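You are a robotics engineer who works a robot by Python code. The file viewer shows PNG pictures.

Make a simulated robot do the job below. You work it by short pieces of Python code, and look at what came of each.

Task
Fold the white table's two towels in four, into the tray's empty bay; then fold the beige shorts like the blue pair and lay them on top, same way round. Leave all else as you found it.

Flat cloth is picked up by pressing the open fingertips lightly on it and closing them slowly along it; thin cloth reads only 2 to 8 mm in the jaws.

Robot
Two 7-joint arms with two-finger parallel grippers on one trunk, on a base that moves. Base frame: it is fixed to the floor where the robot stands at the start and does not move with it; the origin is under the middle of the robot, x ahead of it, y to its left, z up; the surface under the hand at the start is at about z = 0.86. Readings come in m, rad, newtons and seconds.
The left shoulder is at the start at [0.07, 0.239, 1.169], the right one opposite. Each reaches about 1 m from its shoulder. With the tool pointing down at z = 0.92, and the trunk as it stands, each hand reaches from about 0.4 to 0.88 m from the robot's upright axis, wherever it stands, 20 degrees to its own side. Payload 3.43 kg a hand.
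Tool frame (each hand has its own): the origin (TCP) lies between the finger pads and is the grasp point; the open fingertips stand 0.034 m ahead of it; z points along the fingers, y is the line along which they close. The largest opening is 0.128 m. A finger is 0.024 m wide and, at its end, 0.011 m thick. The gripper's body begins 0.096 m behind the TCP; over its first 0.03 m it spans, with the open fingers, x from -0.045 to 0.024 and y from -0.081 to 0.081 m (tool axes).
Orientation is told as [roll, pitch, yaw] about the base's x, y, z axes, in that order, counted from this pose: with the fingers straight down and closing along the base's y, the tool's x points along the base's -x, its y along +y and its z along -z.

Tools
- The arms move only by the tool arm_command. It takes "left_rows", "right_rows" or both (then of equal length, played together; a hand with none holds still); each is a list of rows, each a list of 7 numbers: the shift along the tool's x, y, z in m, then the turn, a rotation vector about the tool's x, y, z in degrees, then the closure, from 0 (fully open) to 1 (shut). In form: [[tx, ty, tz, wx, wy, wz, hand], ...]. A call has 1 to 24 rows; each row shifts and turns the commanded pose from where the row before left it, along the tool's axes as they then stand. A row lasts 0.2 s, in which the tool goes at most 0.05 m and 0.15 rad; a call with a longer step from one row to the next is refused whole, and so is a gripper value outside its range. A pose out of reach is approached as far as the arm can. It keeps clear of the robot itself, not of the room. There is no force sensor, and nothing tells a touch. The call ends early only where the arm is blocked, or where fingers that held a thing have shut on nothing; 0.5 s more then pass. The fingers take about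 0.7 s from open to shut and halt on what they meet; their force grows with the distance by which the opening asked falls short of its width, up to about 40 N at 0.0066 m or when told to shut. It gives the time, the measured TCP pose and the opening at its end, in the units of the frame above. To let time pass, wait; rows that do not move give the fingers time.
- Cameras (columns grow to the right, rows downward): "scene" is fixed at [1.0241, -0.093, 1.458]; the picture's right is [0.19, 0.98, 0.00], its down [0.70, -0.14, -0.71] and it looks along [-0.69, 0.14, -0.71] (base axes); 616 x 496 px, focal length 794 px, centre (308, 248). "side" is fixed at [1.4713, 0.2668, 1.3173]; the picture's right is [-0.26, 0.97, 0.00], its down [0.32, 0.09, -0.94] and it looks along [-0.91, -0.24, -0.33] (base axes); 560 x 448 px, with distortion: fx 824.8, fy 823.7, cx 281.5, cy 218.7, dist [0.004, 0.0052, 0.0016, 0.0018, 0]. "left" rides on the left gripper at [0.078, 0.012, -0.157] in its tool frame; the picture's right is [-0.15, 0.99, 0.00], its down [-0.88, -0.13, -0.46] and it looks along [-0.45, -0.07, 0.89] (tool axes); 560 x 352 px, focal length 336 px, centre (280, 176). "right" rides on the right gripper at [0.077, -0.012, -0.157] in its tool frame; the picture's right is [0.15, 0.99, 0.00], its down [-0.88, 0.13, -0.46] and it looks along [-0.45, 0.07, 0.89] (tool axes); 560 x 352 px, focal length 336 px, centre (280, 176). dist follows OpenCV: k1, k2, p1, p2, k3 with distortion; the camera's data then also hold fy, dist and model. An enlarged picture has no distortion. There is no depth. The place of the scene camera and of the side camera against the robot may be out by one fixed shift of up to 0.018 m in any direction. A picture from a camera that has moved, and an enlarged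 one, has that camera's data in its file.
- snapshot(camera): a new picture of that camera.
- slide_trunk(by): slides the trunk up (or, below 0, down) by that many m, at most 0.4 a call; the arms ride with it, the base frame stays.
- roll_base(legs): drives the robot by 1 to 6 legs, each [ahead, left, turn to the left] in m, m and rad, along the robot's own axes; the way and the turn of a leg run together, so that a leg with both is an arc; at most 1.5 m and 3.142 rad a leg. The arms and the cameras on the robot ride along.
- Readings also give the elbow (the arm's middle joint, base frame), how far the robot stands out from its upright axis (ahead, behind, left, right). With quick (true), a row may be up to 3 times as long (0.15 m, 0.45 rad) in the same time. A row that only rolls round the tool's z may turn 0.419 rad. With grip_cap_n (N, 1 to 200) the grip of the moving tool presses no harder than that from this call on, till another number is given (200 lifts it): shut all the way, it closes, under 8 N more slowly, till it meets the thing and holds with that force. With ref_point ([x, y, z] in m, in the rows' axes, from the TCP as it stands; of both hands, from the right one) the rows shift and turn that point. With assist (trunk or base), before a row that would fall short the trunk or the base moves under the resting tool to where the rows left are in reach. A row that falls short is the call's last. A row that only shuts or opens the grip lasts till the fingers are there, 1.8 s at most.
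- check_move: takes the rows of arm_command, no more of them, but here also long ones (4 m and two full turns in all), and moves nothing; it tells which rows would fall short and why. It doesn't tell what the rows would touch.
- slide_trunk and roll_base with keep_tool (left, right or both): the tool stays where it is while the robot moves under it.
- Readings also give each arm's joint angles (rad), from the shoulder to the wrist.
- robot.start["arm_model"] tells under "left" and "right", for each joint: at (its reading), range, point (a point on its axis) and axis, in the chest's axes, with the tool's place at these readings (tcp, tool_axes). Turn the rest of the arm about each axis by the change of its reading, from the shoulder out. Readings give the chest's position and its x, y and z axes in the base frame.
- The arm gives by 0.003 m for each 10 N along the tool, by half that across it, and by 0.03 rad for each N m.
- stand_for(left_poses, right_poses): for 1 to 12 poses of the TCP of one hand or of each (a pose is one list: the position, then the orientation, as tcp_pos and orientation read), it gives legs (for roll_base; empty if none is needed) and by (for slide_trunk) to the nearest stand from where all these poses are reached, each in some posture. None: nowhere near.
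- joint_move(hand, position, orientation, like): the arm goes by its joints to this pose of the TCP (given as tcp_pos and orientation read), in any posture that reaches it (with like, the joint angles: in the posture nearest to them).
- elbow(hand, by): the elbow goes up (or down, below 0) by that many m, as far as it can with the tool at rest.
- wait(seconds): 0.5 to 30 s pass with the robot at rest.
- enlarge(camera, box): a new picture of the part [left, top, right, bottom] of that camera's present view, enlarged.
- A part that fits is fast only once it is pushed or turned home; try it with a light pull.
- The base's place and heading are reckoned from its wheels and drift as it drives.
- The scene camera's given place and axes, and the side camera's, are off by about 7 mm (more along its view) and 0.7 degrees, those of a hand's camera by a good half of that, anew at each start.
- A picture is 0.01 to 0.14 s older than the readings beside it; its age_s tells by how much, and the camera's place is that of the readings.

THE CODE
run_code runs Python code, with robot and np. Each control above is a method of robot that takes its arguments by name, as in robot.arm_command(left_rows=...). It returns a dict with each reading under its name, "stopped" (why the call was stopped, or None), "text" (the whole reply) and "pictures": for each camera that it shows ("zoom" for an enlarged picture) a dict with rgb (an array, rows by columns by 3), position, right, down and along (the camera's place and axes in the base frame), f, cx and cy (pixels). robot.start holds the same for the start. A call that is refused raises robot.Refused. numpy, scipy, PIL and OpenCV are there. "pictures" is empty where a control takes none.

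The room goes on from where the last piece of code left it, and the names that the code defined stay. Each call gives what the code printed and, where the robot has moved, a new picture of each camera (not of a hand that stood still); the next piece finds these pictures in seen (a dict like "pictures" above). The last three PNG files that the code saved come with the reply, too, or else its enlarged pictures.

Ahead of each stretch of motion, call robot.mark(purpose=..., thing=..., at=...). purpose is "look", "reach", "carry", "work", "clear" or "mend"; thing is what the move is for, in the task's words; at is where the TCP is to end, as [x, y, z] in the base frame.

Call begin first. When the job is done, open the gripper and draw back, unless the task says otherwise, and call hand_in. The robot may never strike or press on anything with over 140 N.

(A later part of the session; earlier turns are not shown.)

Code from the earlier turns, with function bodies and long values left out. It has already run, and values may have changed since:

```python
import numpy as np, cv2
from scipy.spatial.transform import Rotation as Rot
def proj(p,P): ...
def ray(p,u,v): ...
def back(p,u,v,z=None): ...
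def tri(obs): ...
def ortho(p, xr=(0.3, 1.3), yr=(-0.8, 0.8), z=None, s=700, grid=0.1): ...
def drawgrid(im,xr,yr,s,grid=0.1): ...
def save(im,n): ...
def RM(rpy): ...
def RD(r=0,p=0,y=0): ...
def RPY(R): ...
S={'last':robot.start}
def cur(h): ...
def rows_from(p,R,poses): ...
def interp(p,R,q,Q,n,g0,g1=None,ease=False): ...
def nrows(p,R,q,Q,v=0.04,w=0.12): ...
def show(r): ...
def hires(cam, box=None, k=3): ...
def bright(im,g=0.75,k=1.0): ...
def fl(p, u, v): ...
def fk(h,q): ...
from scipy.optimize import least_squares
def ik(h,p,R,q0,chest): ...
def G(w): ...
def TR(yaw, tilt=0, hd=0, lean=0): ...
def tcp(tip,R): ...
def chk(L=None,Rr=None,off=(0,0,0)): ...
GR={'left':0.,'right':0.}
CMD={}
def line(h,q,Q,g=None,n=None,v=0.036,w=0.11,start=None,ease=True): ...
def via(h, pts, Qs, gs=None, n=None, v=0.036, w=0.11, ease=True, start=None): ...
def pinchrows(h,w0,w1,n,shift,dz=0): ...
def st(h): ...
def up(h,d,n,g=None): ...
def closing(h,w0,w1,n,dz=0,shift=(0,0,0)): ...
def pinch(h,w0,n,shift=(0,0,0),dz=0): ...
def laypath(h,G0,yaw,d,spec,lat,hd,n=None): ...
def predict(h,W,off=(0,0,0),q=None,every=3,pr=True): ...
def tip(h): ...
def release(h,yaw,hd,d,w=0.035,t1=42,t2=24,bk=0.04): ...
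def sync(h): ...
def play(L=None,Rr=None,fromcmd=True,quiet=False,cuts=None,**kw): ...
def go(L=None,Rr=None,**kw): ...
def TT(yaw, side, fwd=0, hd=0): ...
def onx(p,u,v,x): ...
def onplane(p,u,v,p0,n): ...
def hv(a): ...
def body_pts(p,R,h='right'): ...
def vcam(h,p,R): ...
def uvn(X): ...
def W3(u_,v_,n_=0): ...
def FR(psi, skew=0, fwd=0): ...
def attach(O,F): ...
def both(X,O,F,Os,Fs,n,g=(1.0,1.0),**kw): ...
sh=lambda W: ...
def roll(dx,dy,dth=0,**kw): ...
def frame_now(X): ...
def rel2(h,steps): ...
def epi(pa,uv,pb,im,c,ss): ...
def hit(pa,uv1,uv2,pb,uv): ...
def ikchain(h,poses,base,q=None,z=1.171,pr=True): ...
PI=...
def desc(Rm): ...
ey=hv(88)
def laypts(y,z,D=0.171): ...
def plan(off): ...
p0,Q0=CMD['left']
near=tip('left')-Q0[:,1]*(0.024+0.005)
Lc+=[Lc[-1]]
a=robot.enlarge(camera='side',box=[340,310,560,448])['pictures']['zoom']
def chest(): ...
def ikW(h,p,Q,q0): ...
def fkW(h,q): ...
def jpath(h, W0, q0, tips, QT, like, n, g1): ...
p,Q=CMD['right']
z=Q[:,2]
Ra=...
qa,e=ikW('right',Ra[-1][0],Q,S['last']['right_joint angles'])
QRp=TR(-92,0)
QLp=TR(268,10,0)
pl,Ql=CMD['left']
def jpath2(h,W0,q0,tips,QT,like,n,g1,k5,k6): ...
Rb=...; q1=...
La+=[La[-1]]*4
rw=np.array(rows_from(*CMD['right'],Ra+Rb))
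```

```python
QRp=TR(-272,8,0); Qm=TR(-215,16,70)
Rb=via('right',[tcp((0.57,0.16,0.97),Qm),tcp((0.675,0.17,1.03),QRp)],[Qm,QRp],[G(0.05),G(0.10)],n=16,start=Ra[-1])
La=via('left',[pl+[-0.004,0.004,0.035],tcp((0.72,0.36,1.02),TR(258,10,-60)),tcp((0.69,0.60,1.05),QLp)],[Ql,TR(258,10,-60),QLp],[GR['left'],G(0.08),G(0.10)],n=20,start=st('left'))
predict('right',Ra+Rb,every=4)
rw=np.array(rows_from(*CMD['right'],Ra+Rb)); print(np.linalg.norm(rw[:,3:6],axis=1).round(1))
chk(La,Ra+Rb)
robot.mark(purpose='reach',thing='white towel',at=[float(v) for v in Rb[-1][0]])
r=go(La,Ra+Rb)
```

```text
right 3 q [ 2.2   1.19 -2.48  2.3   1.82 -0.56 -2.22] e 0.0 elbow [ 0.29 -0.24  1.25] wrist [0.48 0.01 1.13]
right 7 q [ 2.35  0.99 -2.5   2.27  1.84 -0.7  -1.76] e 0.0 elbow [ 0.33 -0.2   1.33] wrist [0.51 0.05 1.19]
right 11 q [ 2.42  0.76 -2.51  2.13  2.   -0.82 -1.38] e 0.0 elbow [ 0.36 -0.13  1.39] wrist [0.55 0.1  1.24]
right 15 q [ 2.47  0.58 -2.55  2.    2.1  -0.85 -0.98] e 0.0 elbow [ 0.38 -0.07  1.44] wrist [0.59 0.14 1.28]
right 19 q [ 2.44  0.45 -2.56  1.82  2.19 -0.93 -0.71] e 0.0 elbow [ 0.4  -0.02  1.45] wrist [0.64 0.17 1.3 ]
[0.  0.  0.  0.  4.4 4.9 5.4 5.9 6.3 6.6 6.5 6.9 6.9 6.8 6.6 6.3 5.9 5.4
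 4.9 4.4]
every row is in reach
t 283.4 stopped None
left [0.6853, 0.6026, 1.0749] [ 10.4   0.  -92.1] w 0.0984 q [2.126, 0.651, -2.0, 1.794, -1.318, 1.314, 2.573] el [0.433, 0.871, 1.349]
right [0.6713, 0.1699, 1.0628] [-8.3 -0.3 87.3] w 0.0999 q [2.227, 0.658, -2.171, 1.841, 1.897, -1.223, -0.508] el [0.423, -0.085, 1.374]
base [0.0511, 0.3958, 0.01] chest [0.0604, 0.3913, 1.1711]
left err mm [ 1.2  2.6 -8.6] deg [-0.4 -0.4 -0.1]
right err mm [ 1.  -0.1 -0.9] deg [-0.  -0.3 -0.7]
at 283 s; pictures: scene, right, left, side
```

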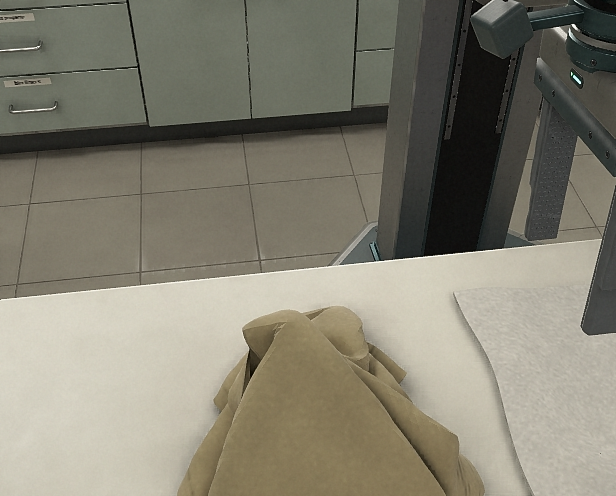

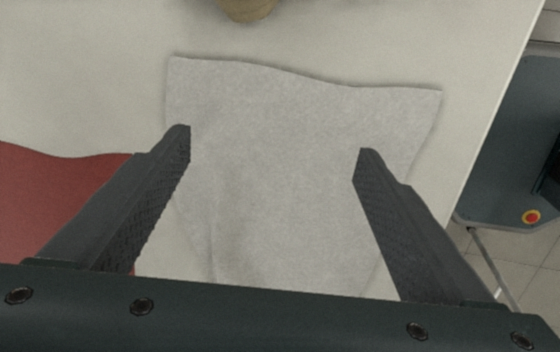

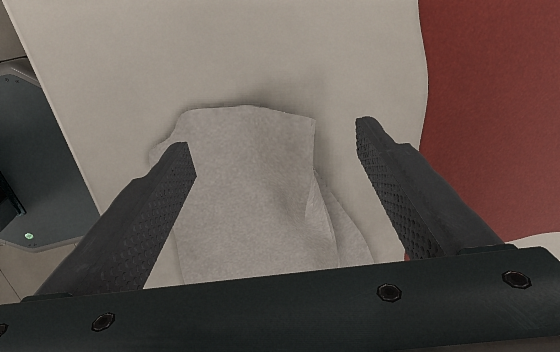

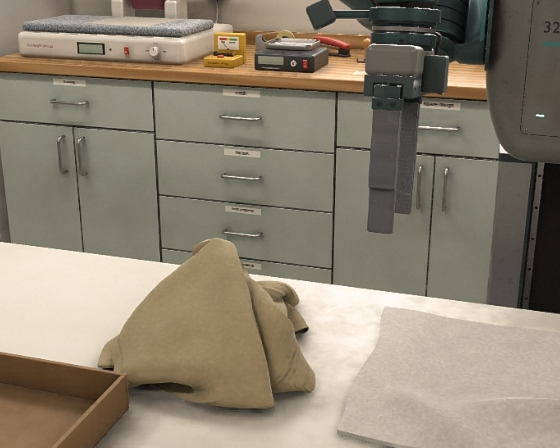

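```python
sync('left'); GR['left']=G(0.10)
HL=hires('left',[100,60,440,300],k=3); HRr=hires('right',[120,30,470,310],k=3)
save(bright(HL['rgb'],1.0,1.25),'hl.png')
oL=ortho(HL,(0.48,0.9),(0.35,0.75),z=0.866,s=1500,grid=0.05); oR=ortho(HRr,(0.48,0.9),(0.1,0.5),z=0.864,s=1500,grid=0.05)
save(np.hstack([oL,oR]),'o.png')
```

```text
at 283 s; pictures: hl.png, o.png
```

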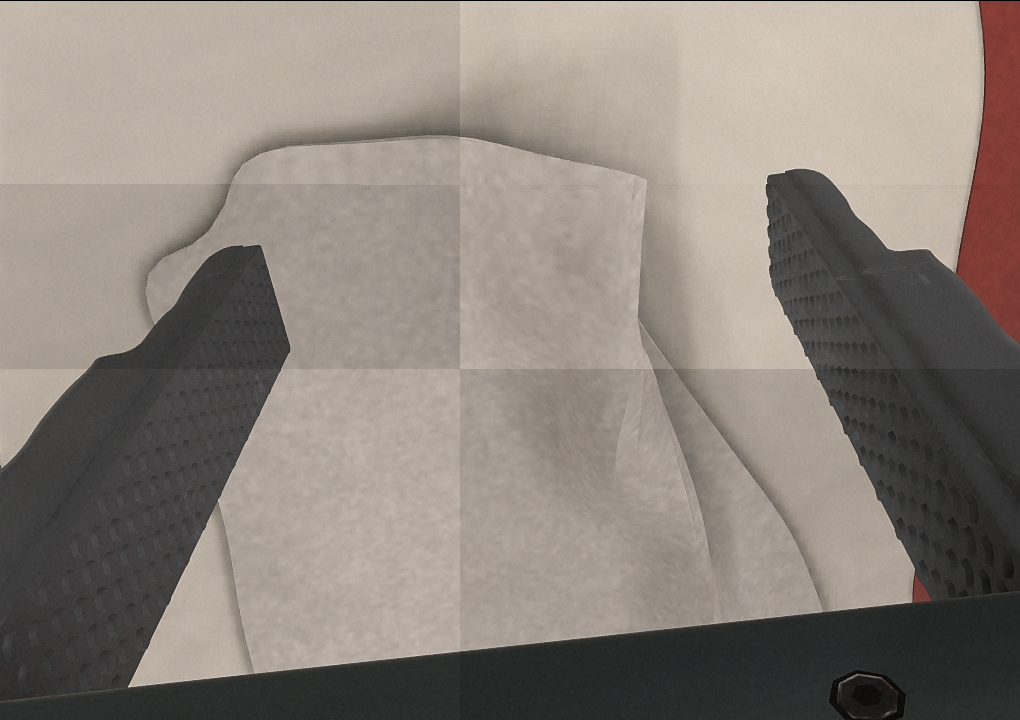

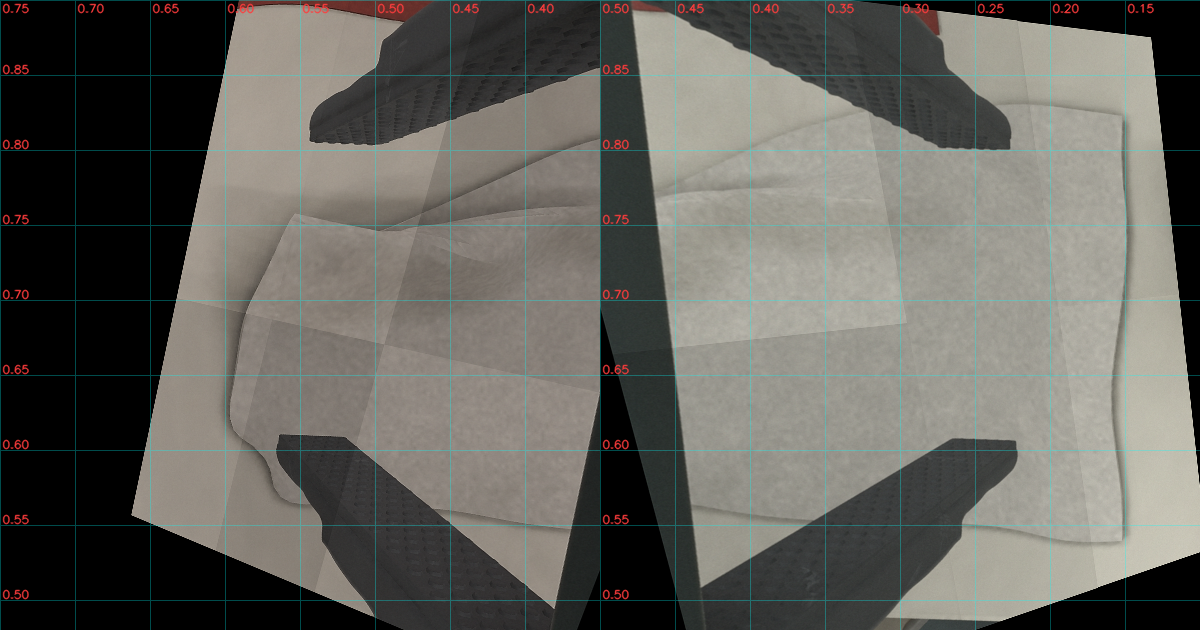

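```python
def spread(h,near,yaw,ws,z,tilt=0,hd=0,dyaw=0,sgn=1,extra=0):
    W=[];n=len(ws)
    for i,w in enumerate(ws):
        f=i/max(1,n-1); Q=TR(yaw+dyaw*f,tilt,hd+dyaw*f)
        W.append((tcp(np.r_[near[:2],z]+sgn*Q[:,1]*(w/2+0.0055+extra*f),Q),Q,G(w)))
    return W
Ws=spread('left',np.array([0.694,0.418]),273,[0.065,0.076,0.087,0.098,0.109,0.119,0.128],0.862,dyaw=-6,extra=0.006)
p1,Q1,g1=Ws[0]
La=via('left',[p1+[0,0.01,0.05],p1+[0,0,0.008]],[Q1,Q1],[g1,g1],n=9,start=st('left'))
chk(La+Ws)
robot.mark(purpose='mend',thing='white towel',at=[float(v) for v in Ws[-1][0]])
r=go(La)
```

```text
every row is in reach
t 286.4 stopped None
left [0.7329, 0.4206, 0.9041] [  0.2   0.2 -86.9] w 0.0663 q [1.782, 0.183, -2.019, 1.353, -1.271, 1.227, 2.686] el [0.543, 0.685, 1.247]
right [0.6713, 0.1689, 1.0626] [-8.3 -0.3 87.3] w 0.0999 q [2.227, 0.658, -2.171, 1.845, 1.897, -1.223, -0.506] el [0.423, -0.085, 1.374]
base [0.0511, 0.3958, 0.01] chest [0.061, 0.3904, 1.1716]
left err mm [1.  0.6 0.1] deg [ 0.2 -0.2  0.1]
at 286 s; pictures: scene, left, side
```

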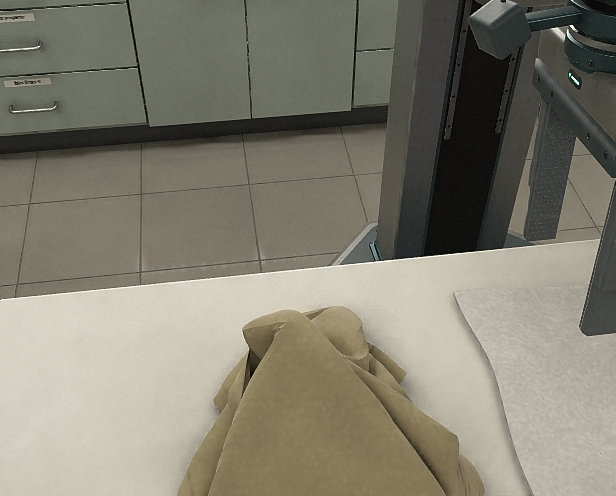

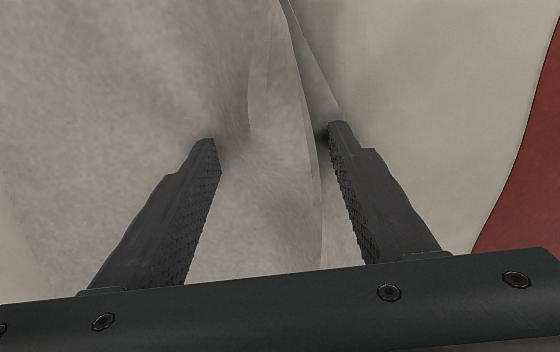

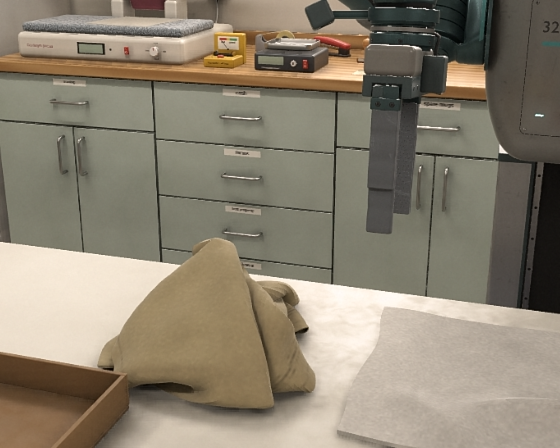

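```python
Ws=spread('left',np.array([0.690,0.418]),273,[0.065,0.076,0.087,0.098,0.109,0.119,0.128],0.862,dyaw=-6,extra=0.006)
r=go([Ws[0]]+Ws+[Ws[-1]])
```

```text
t 288.4 stopped None
left [0.7657, 0.4154, 0.8986] [  0.   -0.1 -92.8] w 0.1281 q [1.733, 0.134, -1.995, 1.182, -1.258, 1.265, 2.477] el [0.548, 0.664, 1.228]
right [0.6709, 0.1693, 1.0629] [-8.4 -0.3 87.3] w 0.0999 q [2.227, 0.658, -2.171, 1.843, 1.897, -1.223, -0.506] el [0.423, -0.085, 1.374]
base [0.0511, 0.3958, 0.01] chest [0.0603, 0.3904, 1.1716]
left err mm [0.3 1.4 2.6] deg [-0.1  0.   0.2]
at 289 s; pictures: scene, left, side
```

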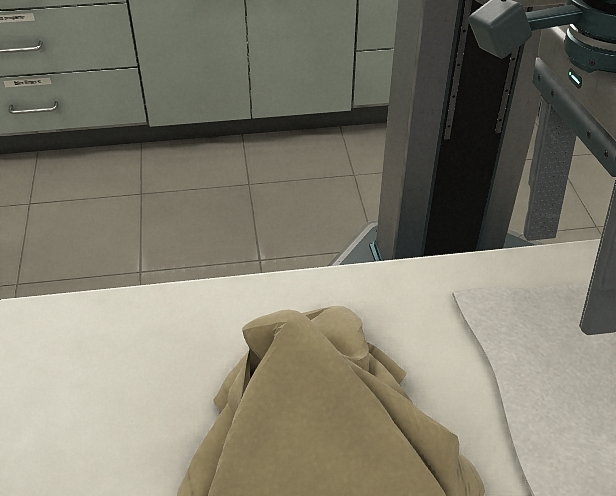

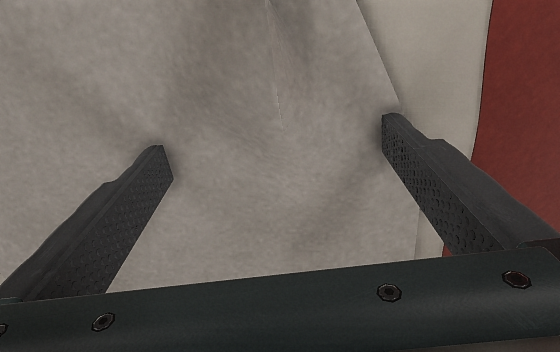

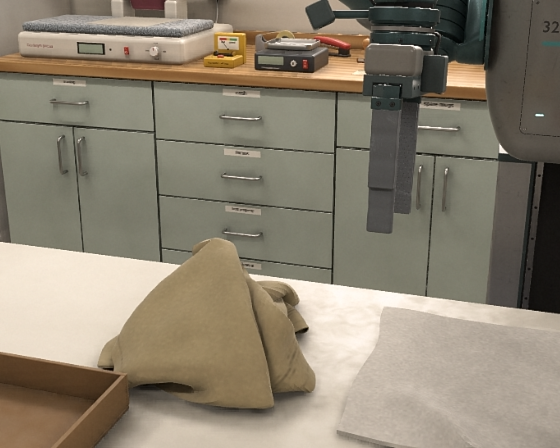

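```python
p,Q=CMD['left']; Q2=TR(268,0)
La=via('left',[p+[0,0.005,0.04],tcp((0.735,0.575,0.975),Q2)],[Q,Q2],[0.0,G(0.09)],n=7,start=st('left'))
robot.mark(purpose='reach',thing='white towel',at=[float(v) for v in La[-1][0]])
r=go(La)
save(ortho(robot.snapshot(camera='left')['pictures']['left'],(0.5,0.92),(0.38,0.72),z=0.865,s=1800,grid=0.05),'o.png')
```

```text
t 290.8 stopped None
left [0.7347, 0.5757, 1.0092] [  0.3   0.  -91.8] w 0.09 q [1.948, 0.492, -1.993, 1.48, -1.22, 1.37, 2.412] el [0.49, 0.812, 1.302]
right [0.6715, 0.1694, 1.0626] [-8.3 -0.3 87.3] w 0.0999 q [2.229, 0.658, -2.169, 1.843, 1.899, -1.225, -0.508] el [0.423, -0.085, 1.373]
base [0.0511, 0.3958, 0.01] chest [0.061, 0.3907, 1.1702]
left err mm [-0.3  0.7  0.2] deg [-0.  -0.3  0.2]
at 291 s; pictures: scene, left, side, o.png
```

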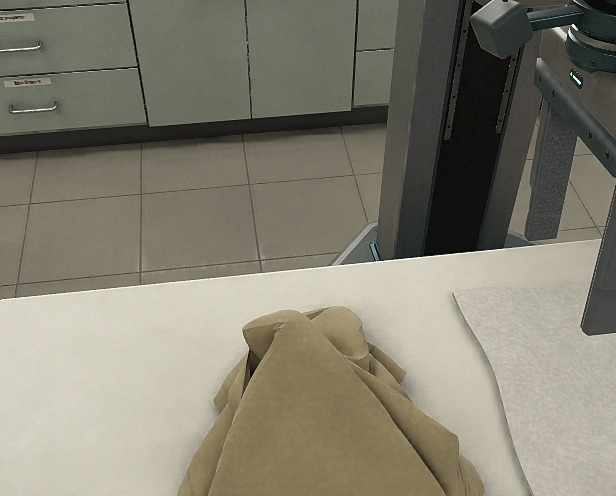

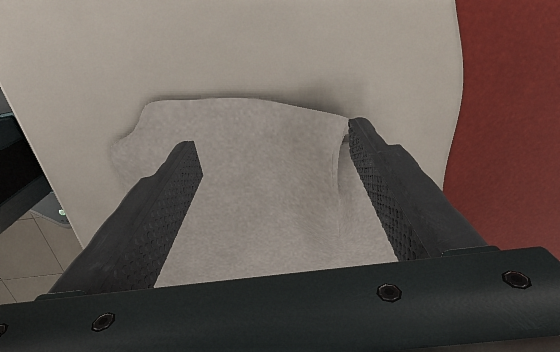

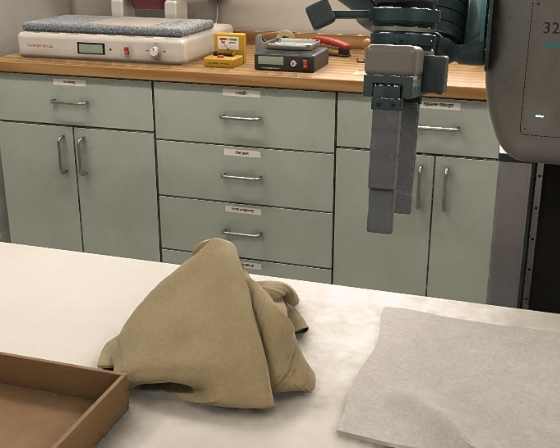

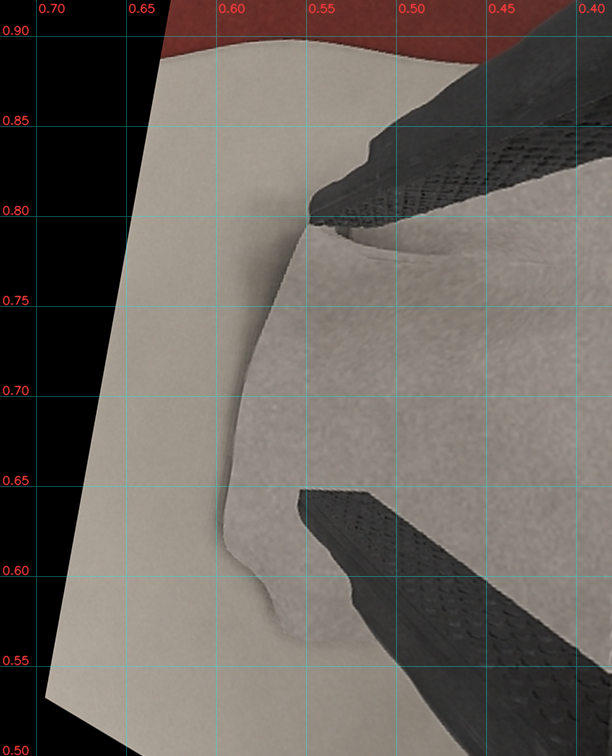

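```python
a=robot.enlarge(camera='left',box=[240,70,400,170])['pictures']['zoom']
b=robot.enlarge(camera='left',box=[95,75,255,175])['pictures']['zoom']
im=np.hstack([b['rgb'],a['rgb']]).astype(float); im=np.clip((im-80)*2.2,0,255).astype(np.uint8); save(im,'e.png')
HRr=hires('right',[120,30,470,310],k=2)
im=ortho(HRr,(0.48,0.9),(0.1,0.55),z=0.864,s=1500,grid=0.05); save(im,'o.png')
```

```text
at 291 s; pictures: e.png, o.png
```

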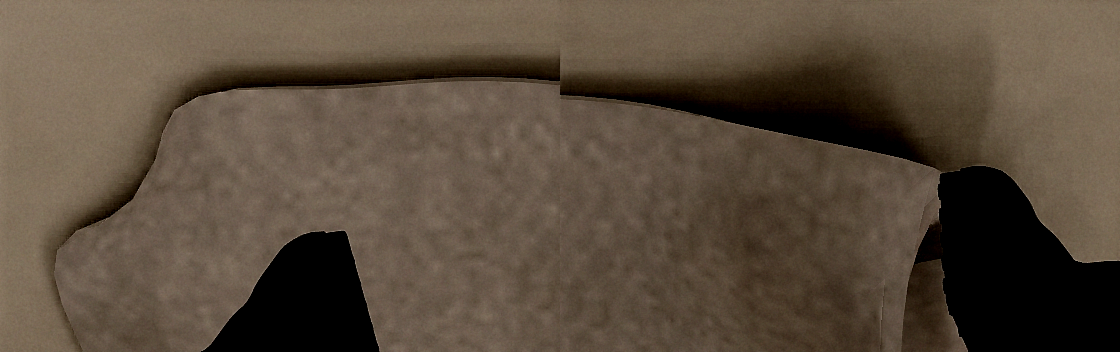

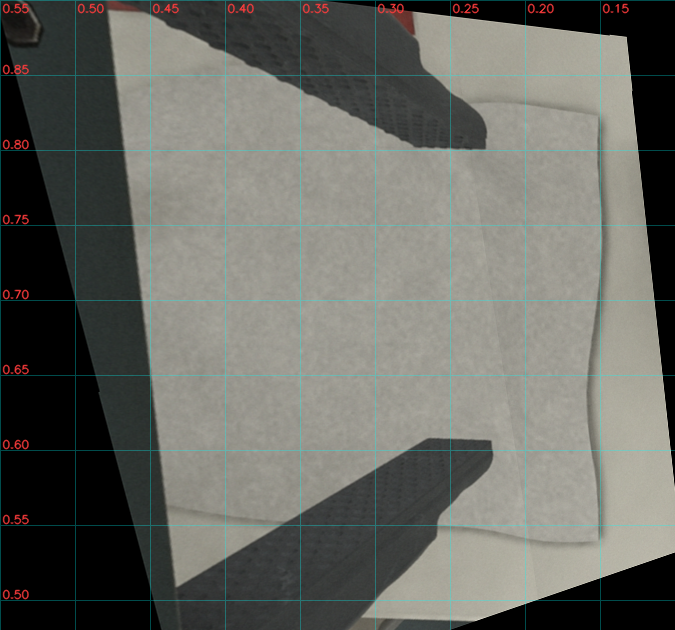

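```python
Q2=TR(268,10,0)
La=via('left',[tcp((0.765,0.56,0.95),Q2)],[Q2],[G(0.012)],n=5,start=st('left'))
robot.mark(purpose='mend',thing='white towel',at=[float(v) for v in La[-1][0]])
r=go(La)
Hc=hires('left',[200,40,480,280],k=2)
save(bright(Hc['rgb'],1.0,1.25),'h.png')
save(ortho(Hc,(0.65,0.92),(0.38,0.66),z=0.865,s=2200,grid=0.05),'o.png')
```

```text
t 292.9 stopped None
left [0.7589, 0.5605, 0.9835] [  9.9   0.3 -91.7] w 0.0123 q [1.929, 0.483, -2.021, 1.55, -1.391, 1.211, 2.527] el [0.495, 0.808, 1.295]
right [0.6712, 0.1698, 1.0629] [-8.3 -0.3 87.3] w 0.0999 q [2.229, 0.658, -2.169, 1.843, 1.899, -1.225, -0.508] el [0.423, -0.085, 1.374]
base [0.0511, 0.3958, 0.01] chest [0.0608, 0.3911, 1.1702]
left err mm [-0.2  0.5  0. ] deg [-0.1  0.1  0.3]
at 293 s; pictures: scene, left, side, h.png, o.png
```

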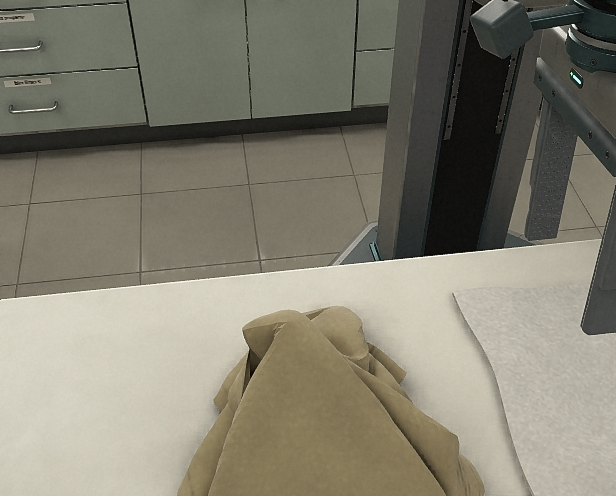

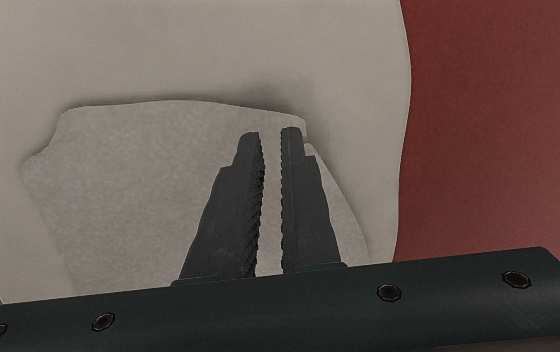

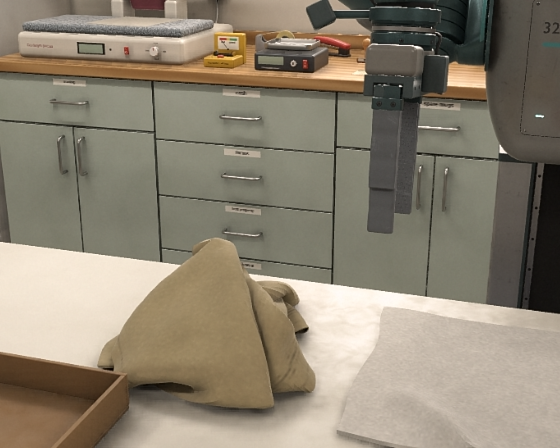

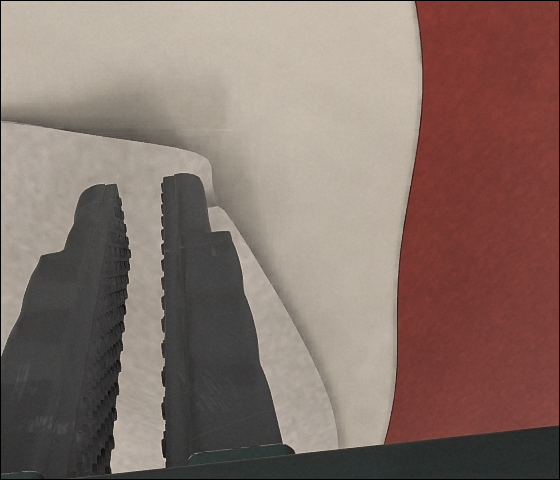

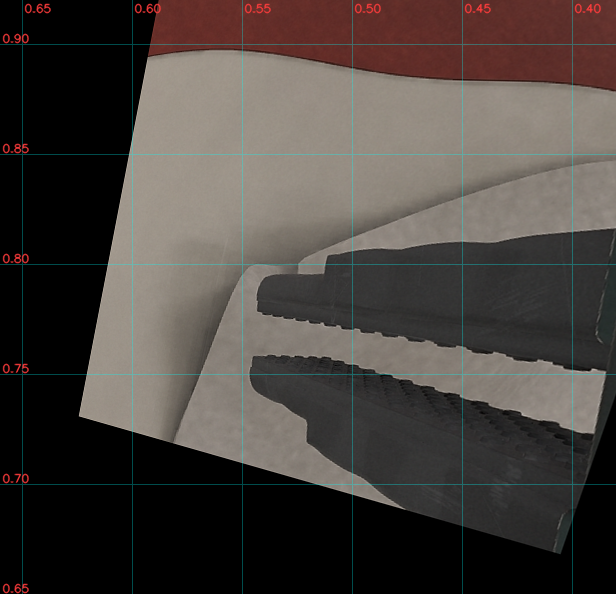

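```python
QL=TR(266,0);QR=TR(-274,0)
GL=np.array([0.711,0.558,0]);GRr=np.array([0.684,0.178,0])
w=0.083
La=via('left',[GL+[0.005,0,0.935],GL+[0,0,0.895]],[QL,QL],[G(w),G(w)],n=8,start=st('left'))
Ra=via('right',[GRr+[0,0,0.935],GRr+[0,0,0.895]],[QR,QR],[G(w+0.005),G(w+0.005)],n=8,start=st('right'))
robot.mark(purpose='reach',thing='white towel',at=[float(v) for v in La[-1][0]])
r=go(La,Ra)
```

```text
t 295.1 stopped None
left [0.7104, 0.5585, 0.8984] [  0.1  -0.1 -94. ] w 0.0831 q [1.805, 0.483, -2.046, 1.58, -1.356, 1.21, 2.499] el [0.507, 0.809, 1.248]
right [0.6856, 0.1779, 0.8989] [-0.1  0.  85.7] w 0.0873 q [1.878, 0.606, -2.143, 1.71, 1.78, -1.154, -0.497] el [0.486, -0.065, 1.266]
base [0.0511, 0.3958, 0.01] chest [0.0591, 0.3912, 1.1713]
left err mm [-0.6  0.5  3.4] deg [-0.1 -0.1 -0. ]
right err mm [ 1.6 -0.1  3.9] deg [-0.  -0.1 -0.3]
at 295 s; pictures: scene, right, left, side
```

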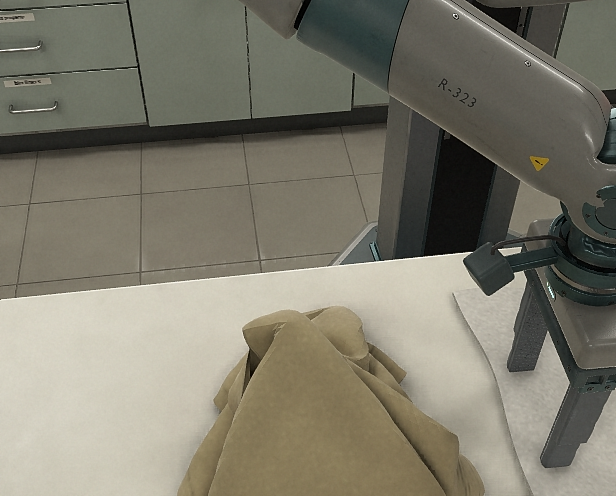

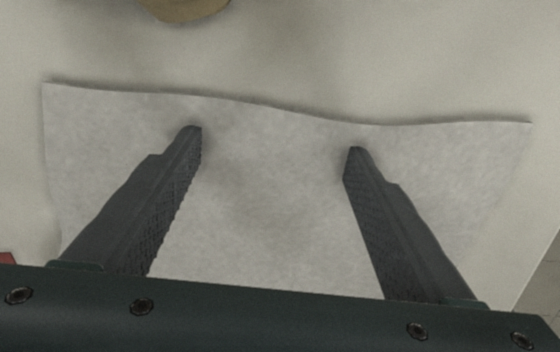

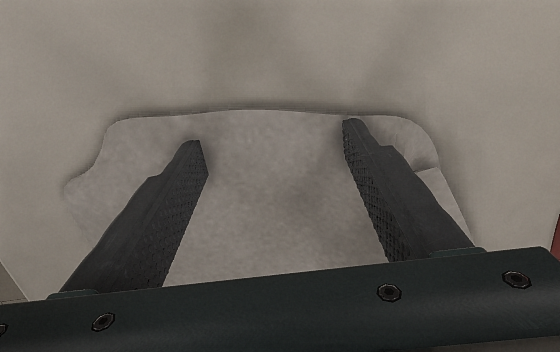

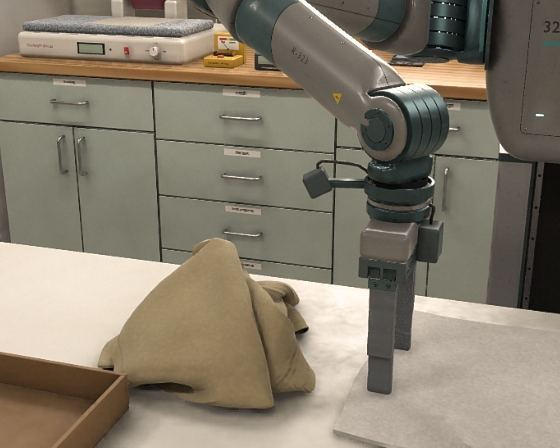

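```python
robot.mark(purpose='work',thing='white towel',at=[float(v) for v in CMD['left'][0]])
r=go([(*CMD['left'],1.0)],[(*CMD['right'],1.0)],grip_cap_n=40)
```

```text
t 300.4 stopped None
left [0.7103, 0.5587, 0.8985] [  0.3  -0.2 -93.9] w 0.0 q [1.803, 0.485, -2.044, 1.581, -1.36, 1.208, 2.501] el [0.507, 0.809, 1.247]
right [0.6845, 0.1789, 0.8989] [ 0.  -0.3 85.6] w 0.0066 q [1.876, 0.609, -2.138, 1.712, 1.782, -1.155, -0.497] el [0.485, -0.066, 1.265]
base [0.0511, 0.3958, 0.01] chest [0.0586, 0.3914, 1.1711]
left err mm [-0.7  0.7  3.5] deg [-0.2 -0.3  0.1]
right err mm [0.5 0.9 3.9] deg [ 0.3 -0.  -0.4]
at 300 s; pictures: scene, right, left, side
```

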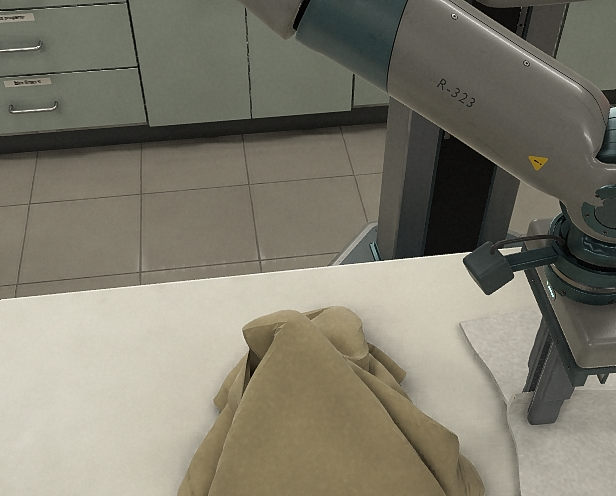

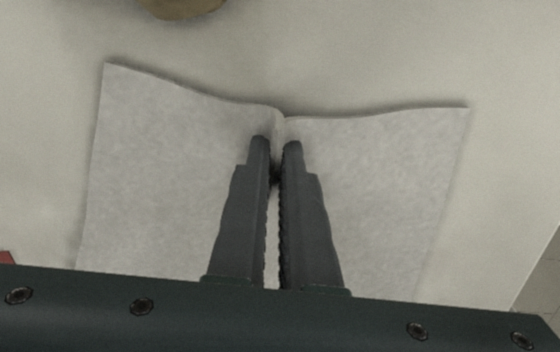

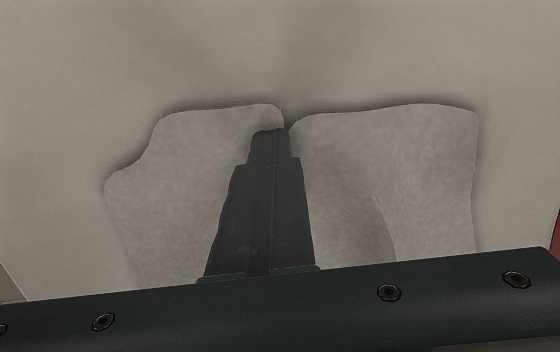

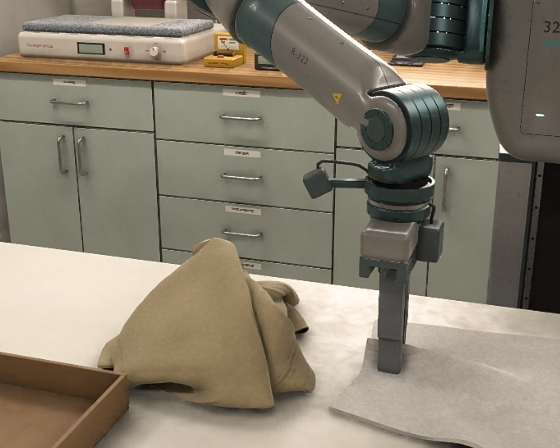

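```python
Hc=hires('left',[80,60,500,290],k=2)
save(bright(Hc['rgb'],1.0,1.25),'h.png')
save(ortho(Hc,(0.54,0.9),(0.42,0.66),z=0.865,s=2200,grid=0.05),'o.png')
```

```text
at 300 s; pictures: h.png, o.png
```

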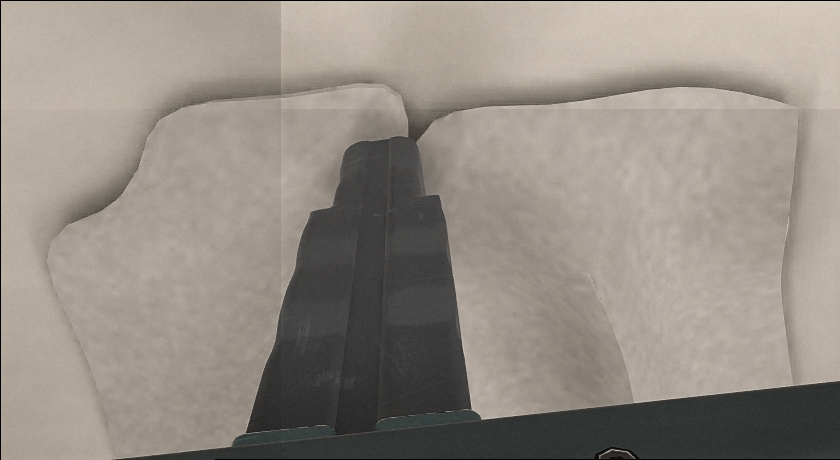

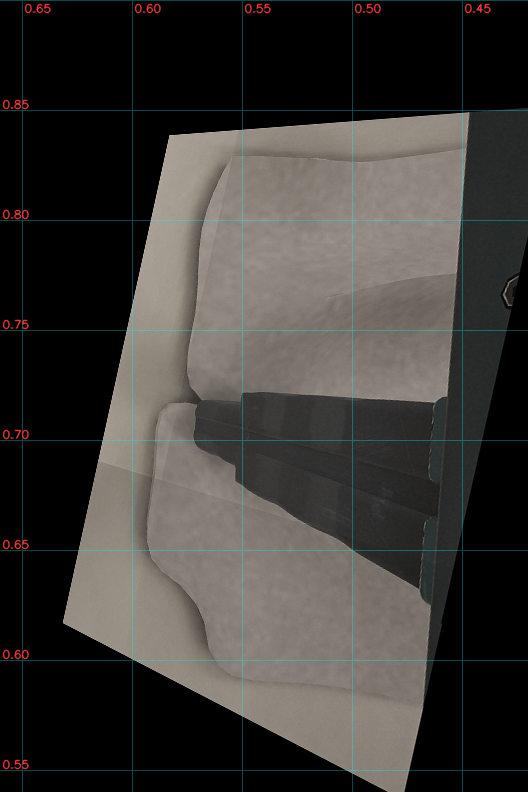

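```python
p,Q=CMD['left']
La=[(p,Q,G(w)) for w in(0.014,0.028,0.042,0.056,0.066)]+[(p,Q,G(0.066)),(p+[0,-0.002,0.018],Q,G(0.08)),(p+[0,-0.016,0.026],Q,G(0.102)),(p+[0,-0.024,0.018],Q,G(0.102))]
robot.mark(purpose='mend',thing='white towel',at=[float(v) for v in La[-1][0]])
r=go(La)
Hc=hires('left',[40,40,540,290],k=2)
save(ortho(Hc,(0.54,0.9),(0.42,0.66),z=0.865,s=2200,grid=0.05),'o.png')
```

```text
t 304.3 stopped None
left [0.7104, 0.5349, 0.9132] [  0.2  -0.2 -93.9] w 0.102 q [1.829, 0.44, -2.04, 1.571, -1.326, 1.216, 2.527] el [0.512, 0.791, 1.259]
right [0.6848, 0.1789, 0.8989] [ 0.  -0.3 85.6] w 0.0066 q [1.876, 0.609, -2.138, 1.714, 1.782, -1.155, -0.497] el [0.485, -0.067, 1.265]
base [0.0511, 0.3958, 0.01] chest [0.0594, 0.3915, 1.1711]
left err mm [-0.6  0.9  0.2] deg [-0.2 -0.2  0.1]
at 304 s; pictures: scene, left, side, o.png
```

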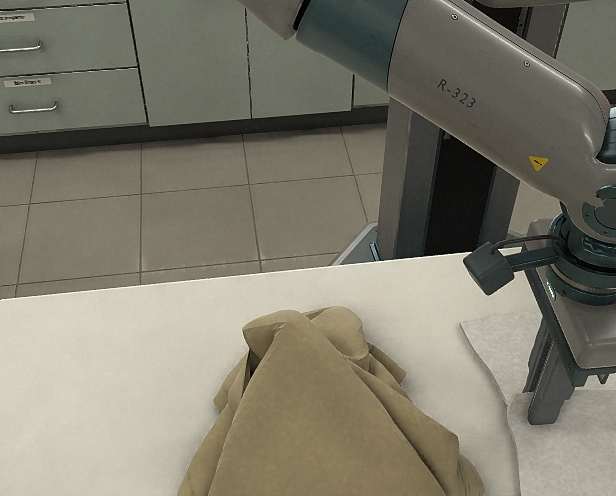

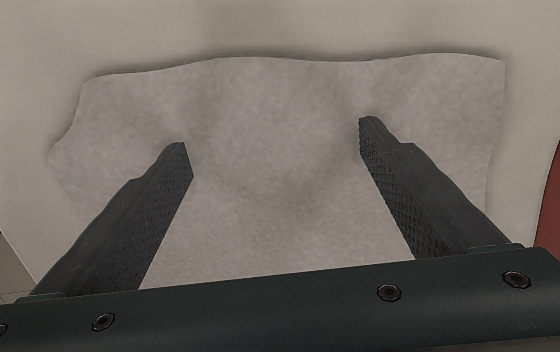

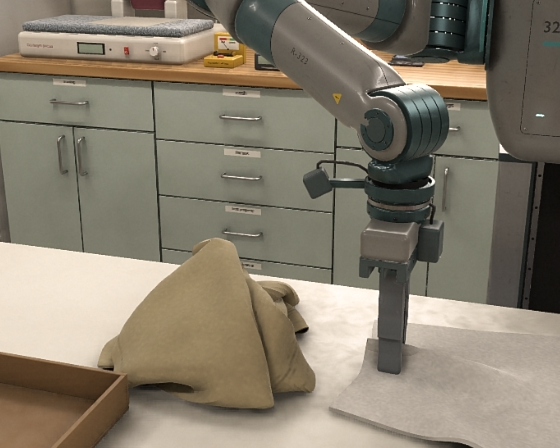

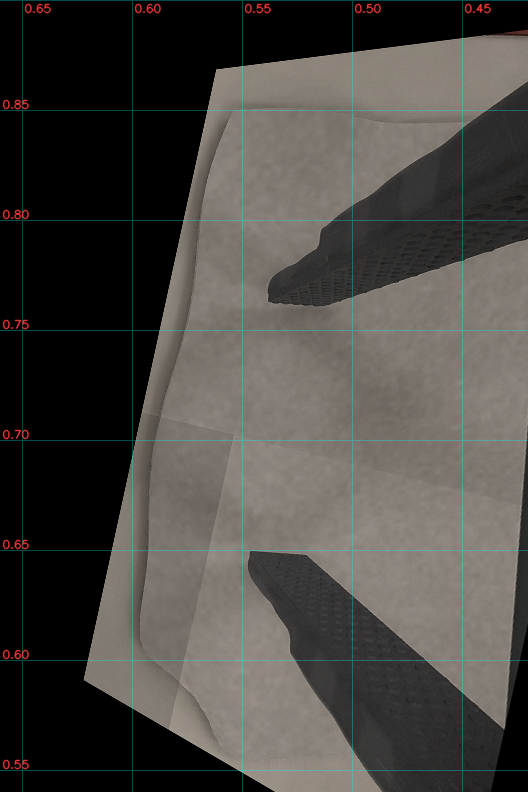

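```python
Q=TR(263,0); p=np.array([0.704,0.541,0.895])
La=via('left',[p],[Q],[G(0.102)],n=3,start=st('left'))
robot.mark(purpose='work',thing='white towel',at=[float(v) for v in p])
r=go(La+[La[-1],(p,Q,1.0)])
```

```text
t 307.6 stopped None
left [0.7041, 0.5406, 0.8983] [  0.2   0.  -97. ] w 0.0057 q [1.808, 0.454, -2.047, 1.593, -1.356, 1.199, 2.487] el [0.512, 0.797, 1.251]
right [0.6847, 0.1789, 0.8989] [-0.1 -0.3 85.6] w 0.0066 q [1.876, 0.609, -2.138, 1.712, 1.78, -1.154, -0.497] el [0.485, -0.066, 1.265]
base [0.0511, 0.3958, 0.01] chest [0.0586, 0.3914, 1.1711]
left err mm [ 0.1 -0.4  3.3] deg [-0.  -0.2 -0. ]
at 308 s; pictures: scene, left, side
```

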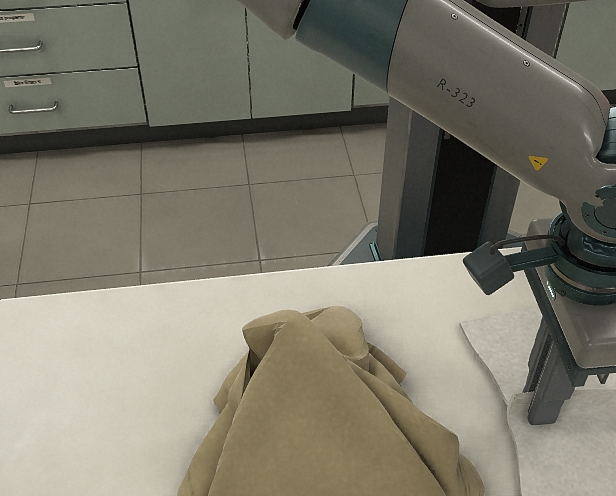

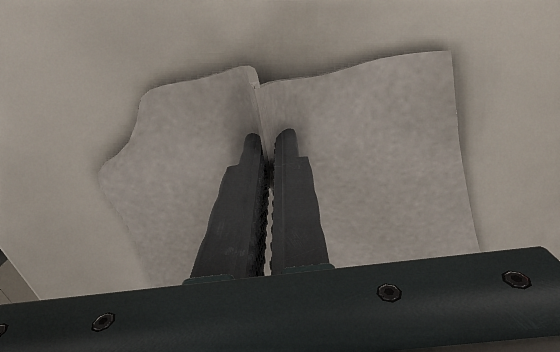

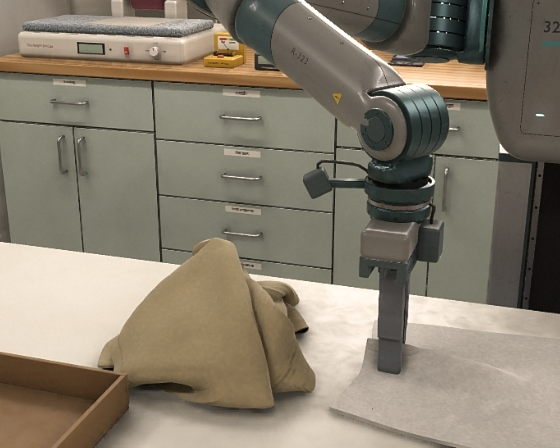

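```python
GL=np.array([0.704,0.541,0]);GRr=np.array([0.684,0.178,0])
QL=TR(267,0);QR=TR(-273,0)
La=via('left',[GL+[0.008,0.001,0.96],GL+[0.035,0.001,1.035]],[QL,QL],n=7,start=st('left'))
Ra=via('right',[GRr+[0.008,-0.002,0.96],GRr+[0.038,-0.003,1.035]],[QR,QR],n=7,start=st('right'))
robot.mark(purpose='work',thing='white towel',at=[float(v) for v in La[-1][0]])
r=go(La,Ra)
```

```text
t 310.2 stopped None
left [0.7387, 0.5424, 1.0343] [ -0.1   0.  -93. ] w 0.0054 q [1.957, 0.426, -1.951, 1.426, -1.192, 1.419, 2.414] el [0.499, 0.784, 1.312]
right [0.723, 0.1744, 1.0345] [-0.4 -0.1 86.2] w 0.0063 q [2.03, 0.581, -2.047, 1.546, 1.955, -1.377, -0.656] el [0.472, -0.055, 1.324]
base [0.0511, 0.3958, 0.01] chest [0.0613, 0.3911, 1.1711]
left err mm [-0.3  0.4 -0.7] deg [0.  0.1 0. ]
right err mm [ 1.  -0.6 -0.5] deg [ 0.1 -0.4 -0.8]
at 311 s; pictures: scene, right, left, side
```

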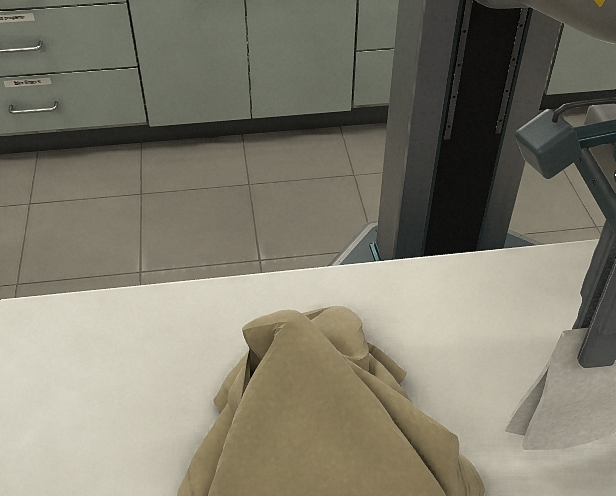

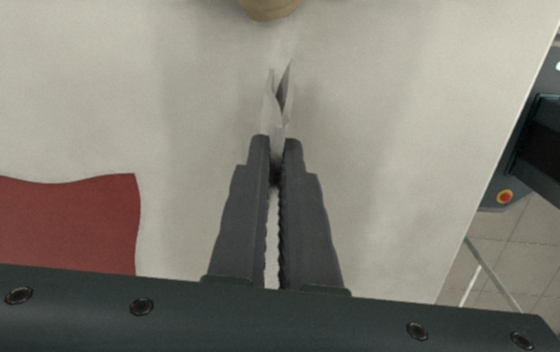

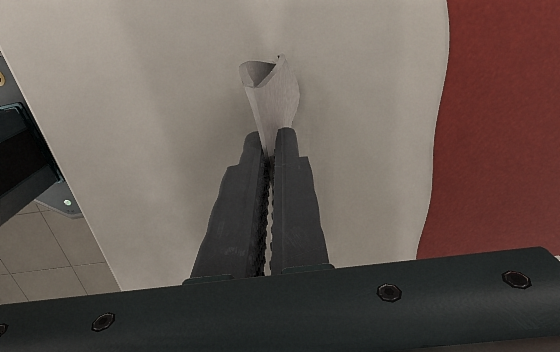

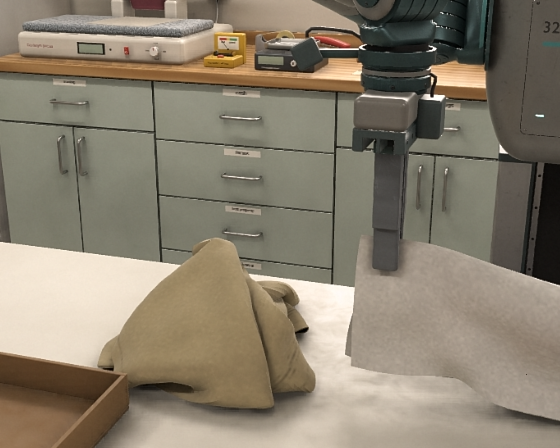

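```python
r=go(up('left',[0,0.009,0.003],2),up('right',[0,-0.003,0.003],2))
a=robot.enlarge(camera='left',box=[200,40,340,170])['pictures']['zoom']; save(bright(a['rgb'],1.0,1.3),'a.png')
```

```text
t 312.3 stopped None
left [0.7386, 0.5509, 1.0375] [ -0.1  -0.1 -92.9] w 0.0054 q [1.962, 0.442, -1.951, 1.428, -1.192, 1.426, 2.402] el [0.496, 0.791, 1.313]
right [0.723, 0.1718, 1.0372] [-0.4 -0.2 86.2] w 0.0063 q [2.033, 0.586, -2.044, 1.545, 1.957, -1.382, -0.661] el [0.47, -0.057, 1.325]
base [0.0511, 0.3958, 0.01] chest [0.0612, 0.3911, 1.1711]
left err mm [-0.4 -0.1 -0.5] deg [-0.1  0.1  0.1]
right err mm [ 1.  -0.2 -0.8] deg [ 0.1 -0.4 -0.8]
at 313 s; pictures: scene, left, side, a.png
```

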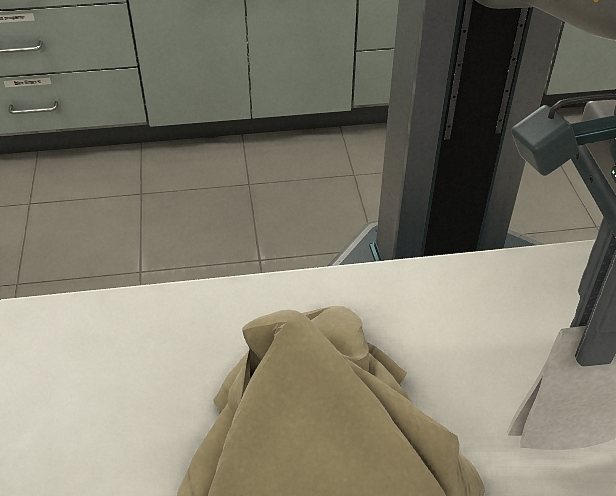

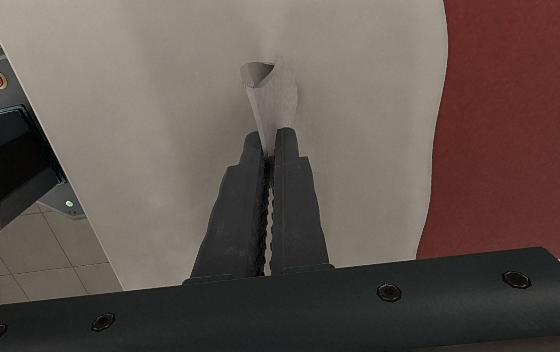

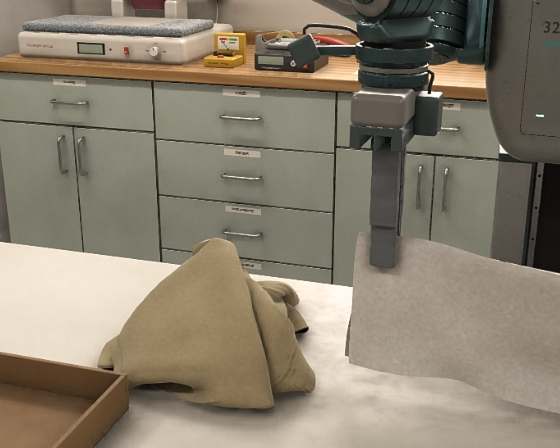

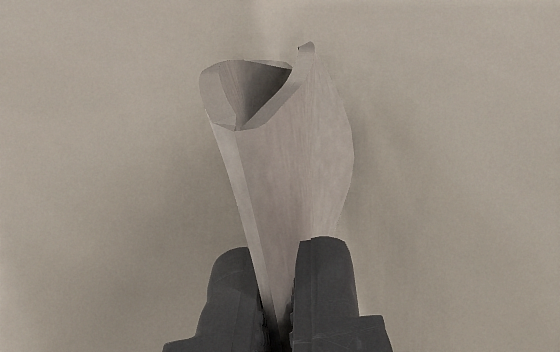

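```python
a=robot.enlarge(camera='left',box=[222,45,316,104])['pictures']['zoom']
im=np.clip((a['rgb'].astype(float)-50)*2.0,0,255).astype(np.uint8); save(cv2.resize(im,None,fx=1.7,fy=1.7,interpolation=cv2.INTER_CUBIC),'a.png')
for nm,uv in dict(B=(277,55),tipD=(259,86),hem=(246,84),top=(246,64),r=(275,65)).items():
    print(nm,[back(seen['left'],*uv,z).round(3).tolist() for z in(0.89,0.91,0.94)])
```

```text
B [[0.744, 0.59, 0.89], [0.745, 0.592, 0.91], [0.746, 0.596, 0.94]]
tipD [[0.723, 0.567, 0.89], [0.725, 0.571, 0.91], [0.728, 0.577, 0.94]]
hem [[0.712, 0.571, 0.89], [0.715, 0.575, 0.91], [0.719, 0.58, 0.94]]
top [[0.716, 0.588, 0.89], [0.719, 0.59, 0.91], [0.723, 0.594, 0.94]]
r [[0.741, 0.582, 0.89], [0.742, 0.585, 0.91], [0.743, 0.589, 0.94]]
at 313 s; pictures: a.png
```

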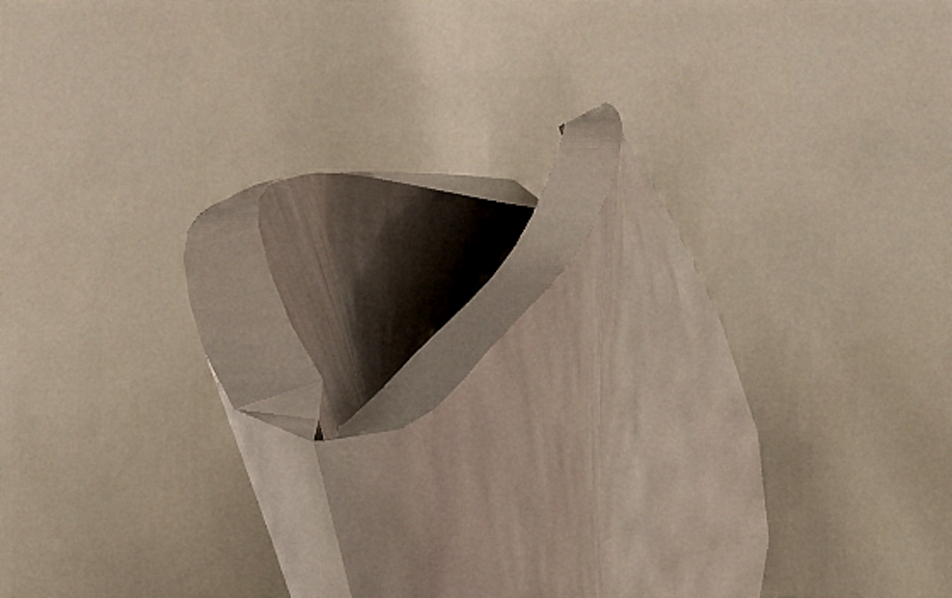

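```python
def atx(p,u,v,x): d=ray(p,u,v); return p['position']+d*(x-p['position'][0])/d[0]
p=robot.snapshot(camera='side')['pictures']['side']
for uv in[(352,365),(346,355),(440,378),(500,402),(555,412),(360,234),(440,243),(555,268)]: print(uv,atx(p,*uv,0.725).round(3))
print(tip('left'),tip('right'),proj(p,tip('right')[None]))
```

```text
(352, 365) [0.725 0.142 0.892]
(346, 355) [0.725 0.136 0.903]
(440, 378) [0.725 0.232 0.89 ]
(500, 402) [0.725 0.292 0.872]
(555, 412) [0.725 0.344 0.87 ]
(360, 234) [0.725 0.146 1.037]
(440, 243) [0.725 0.223 1.035]
(555, 268) [0.725 0.329 1.021]
[0.739 0.551 1.004] [0.722 0.172 1.004] [[385.53402297 266.48762324]]
at 313 s; pictures: none, as the robot has not moved
```

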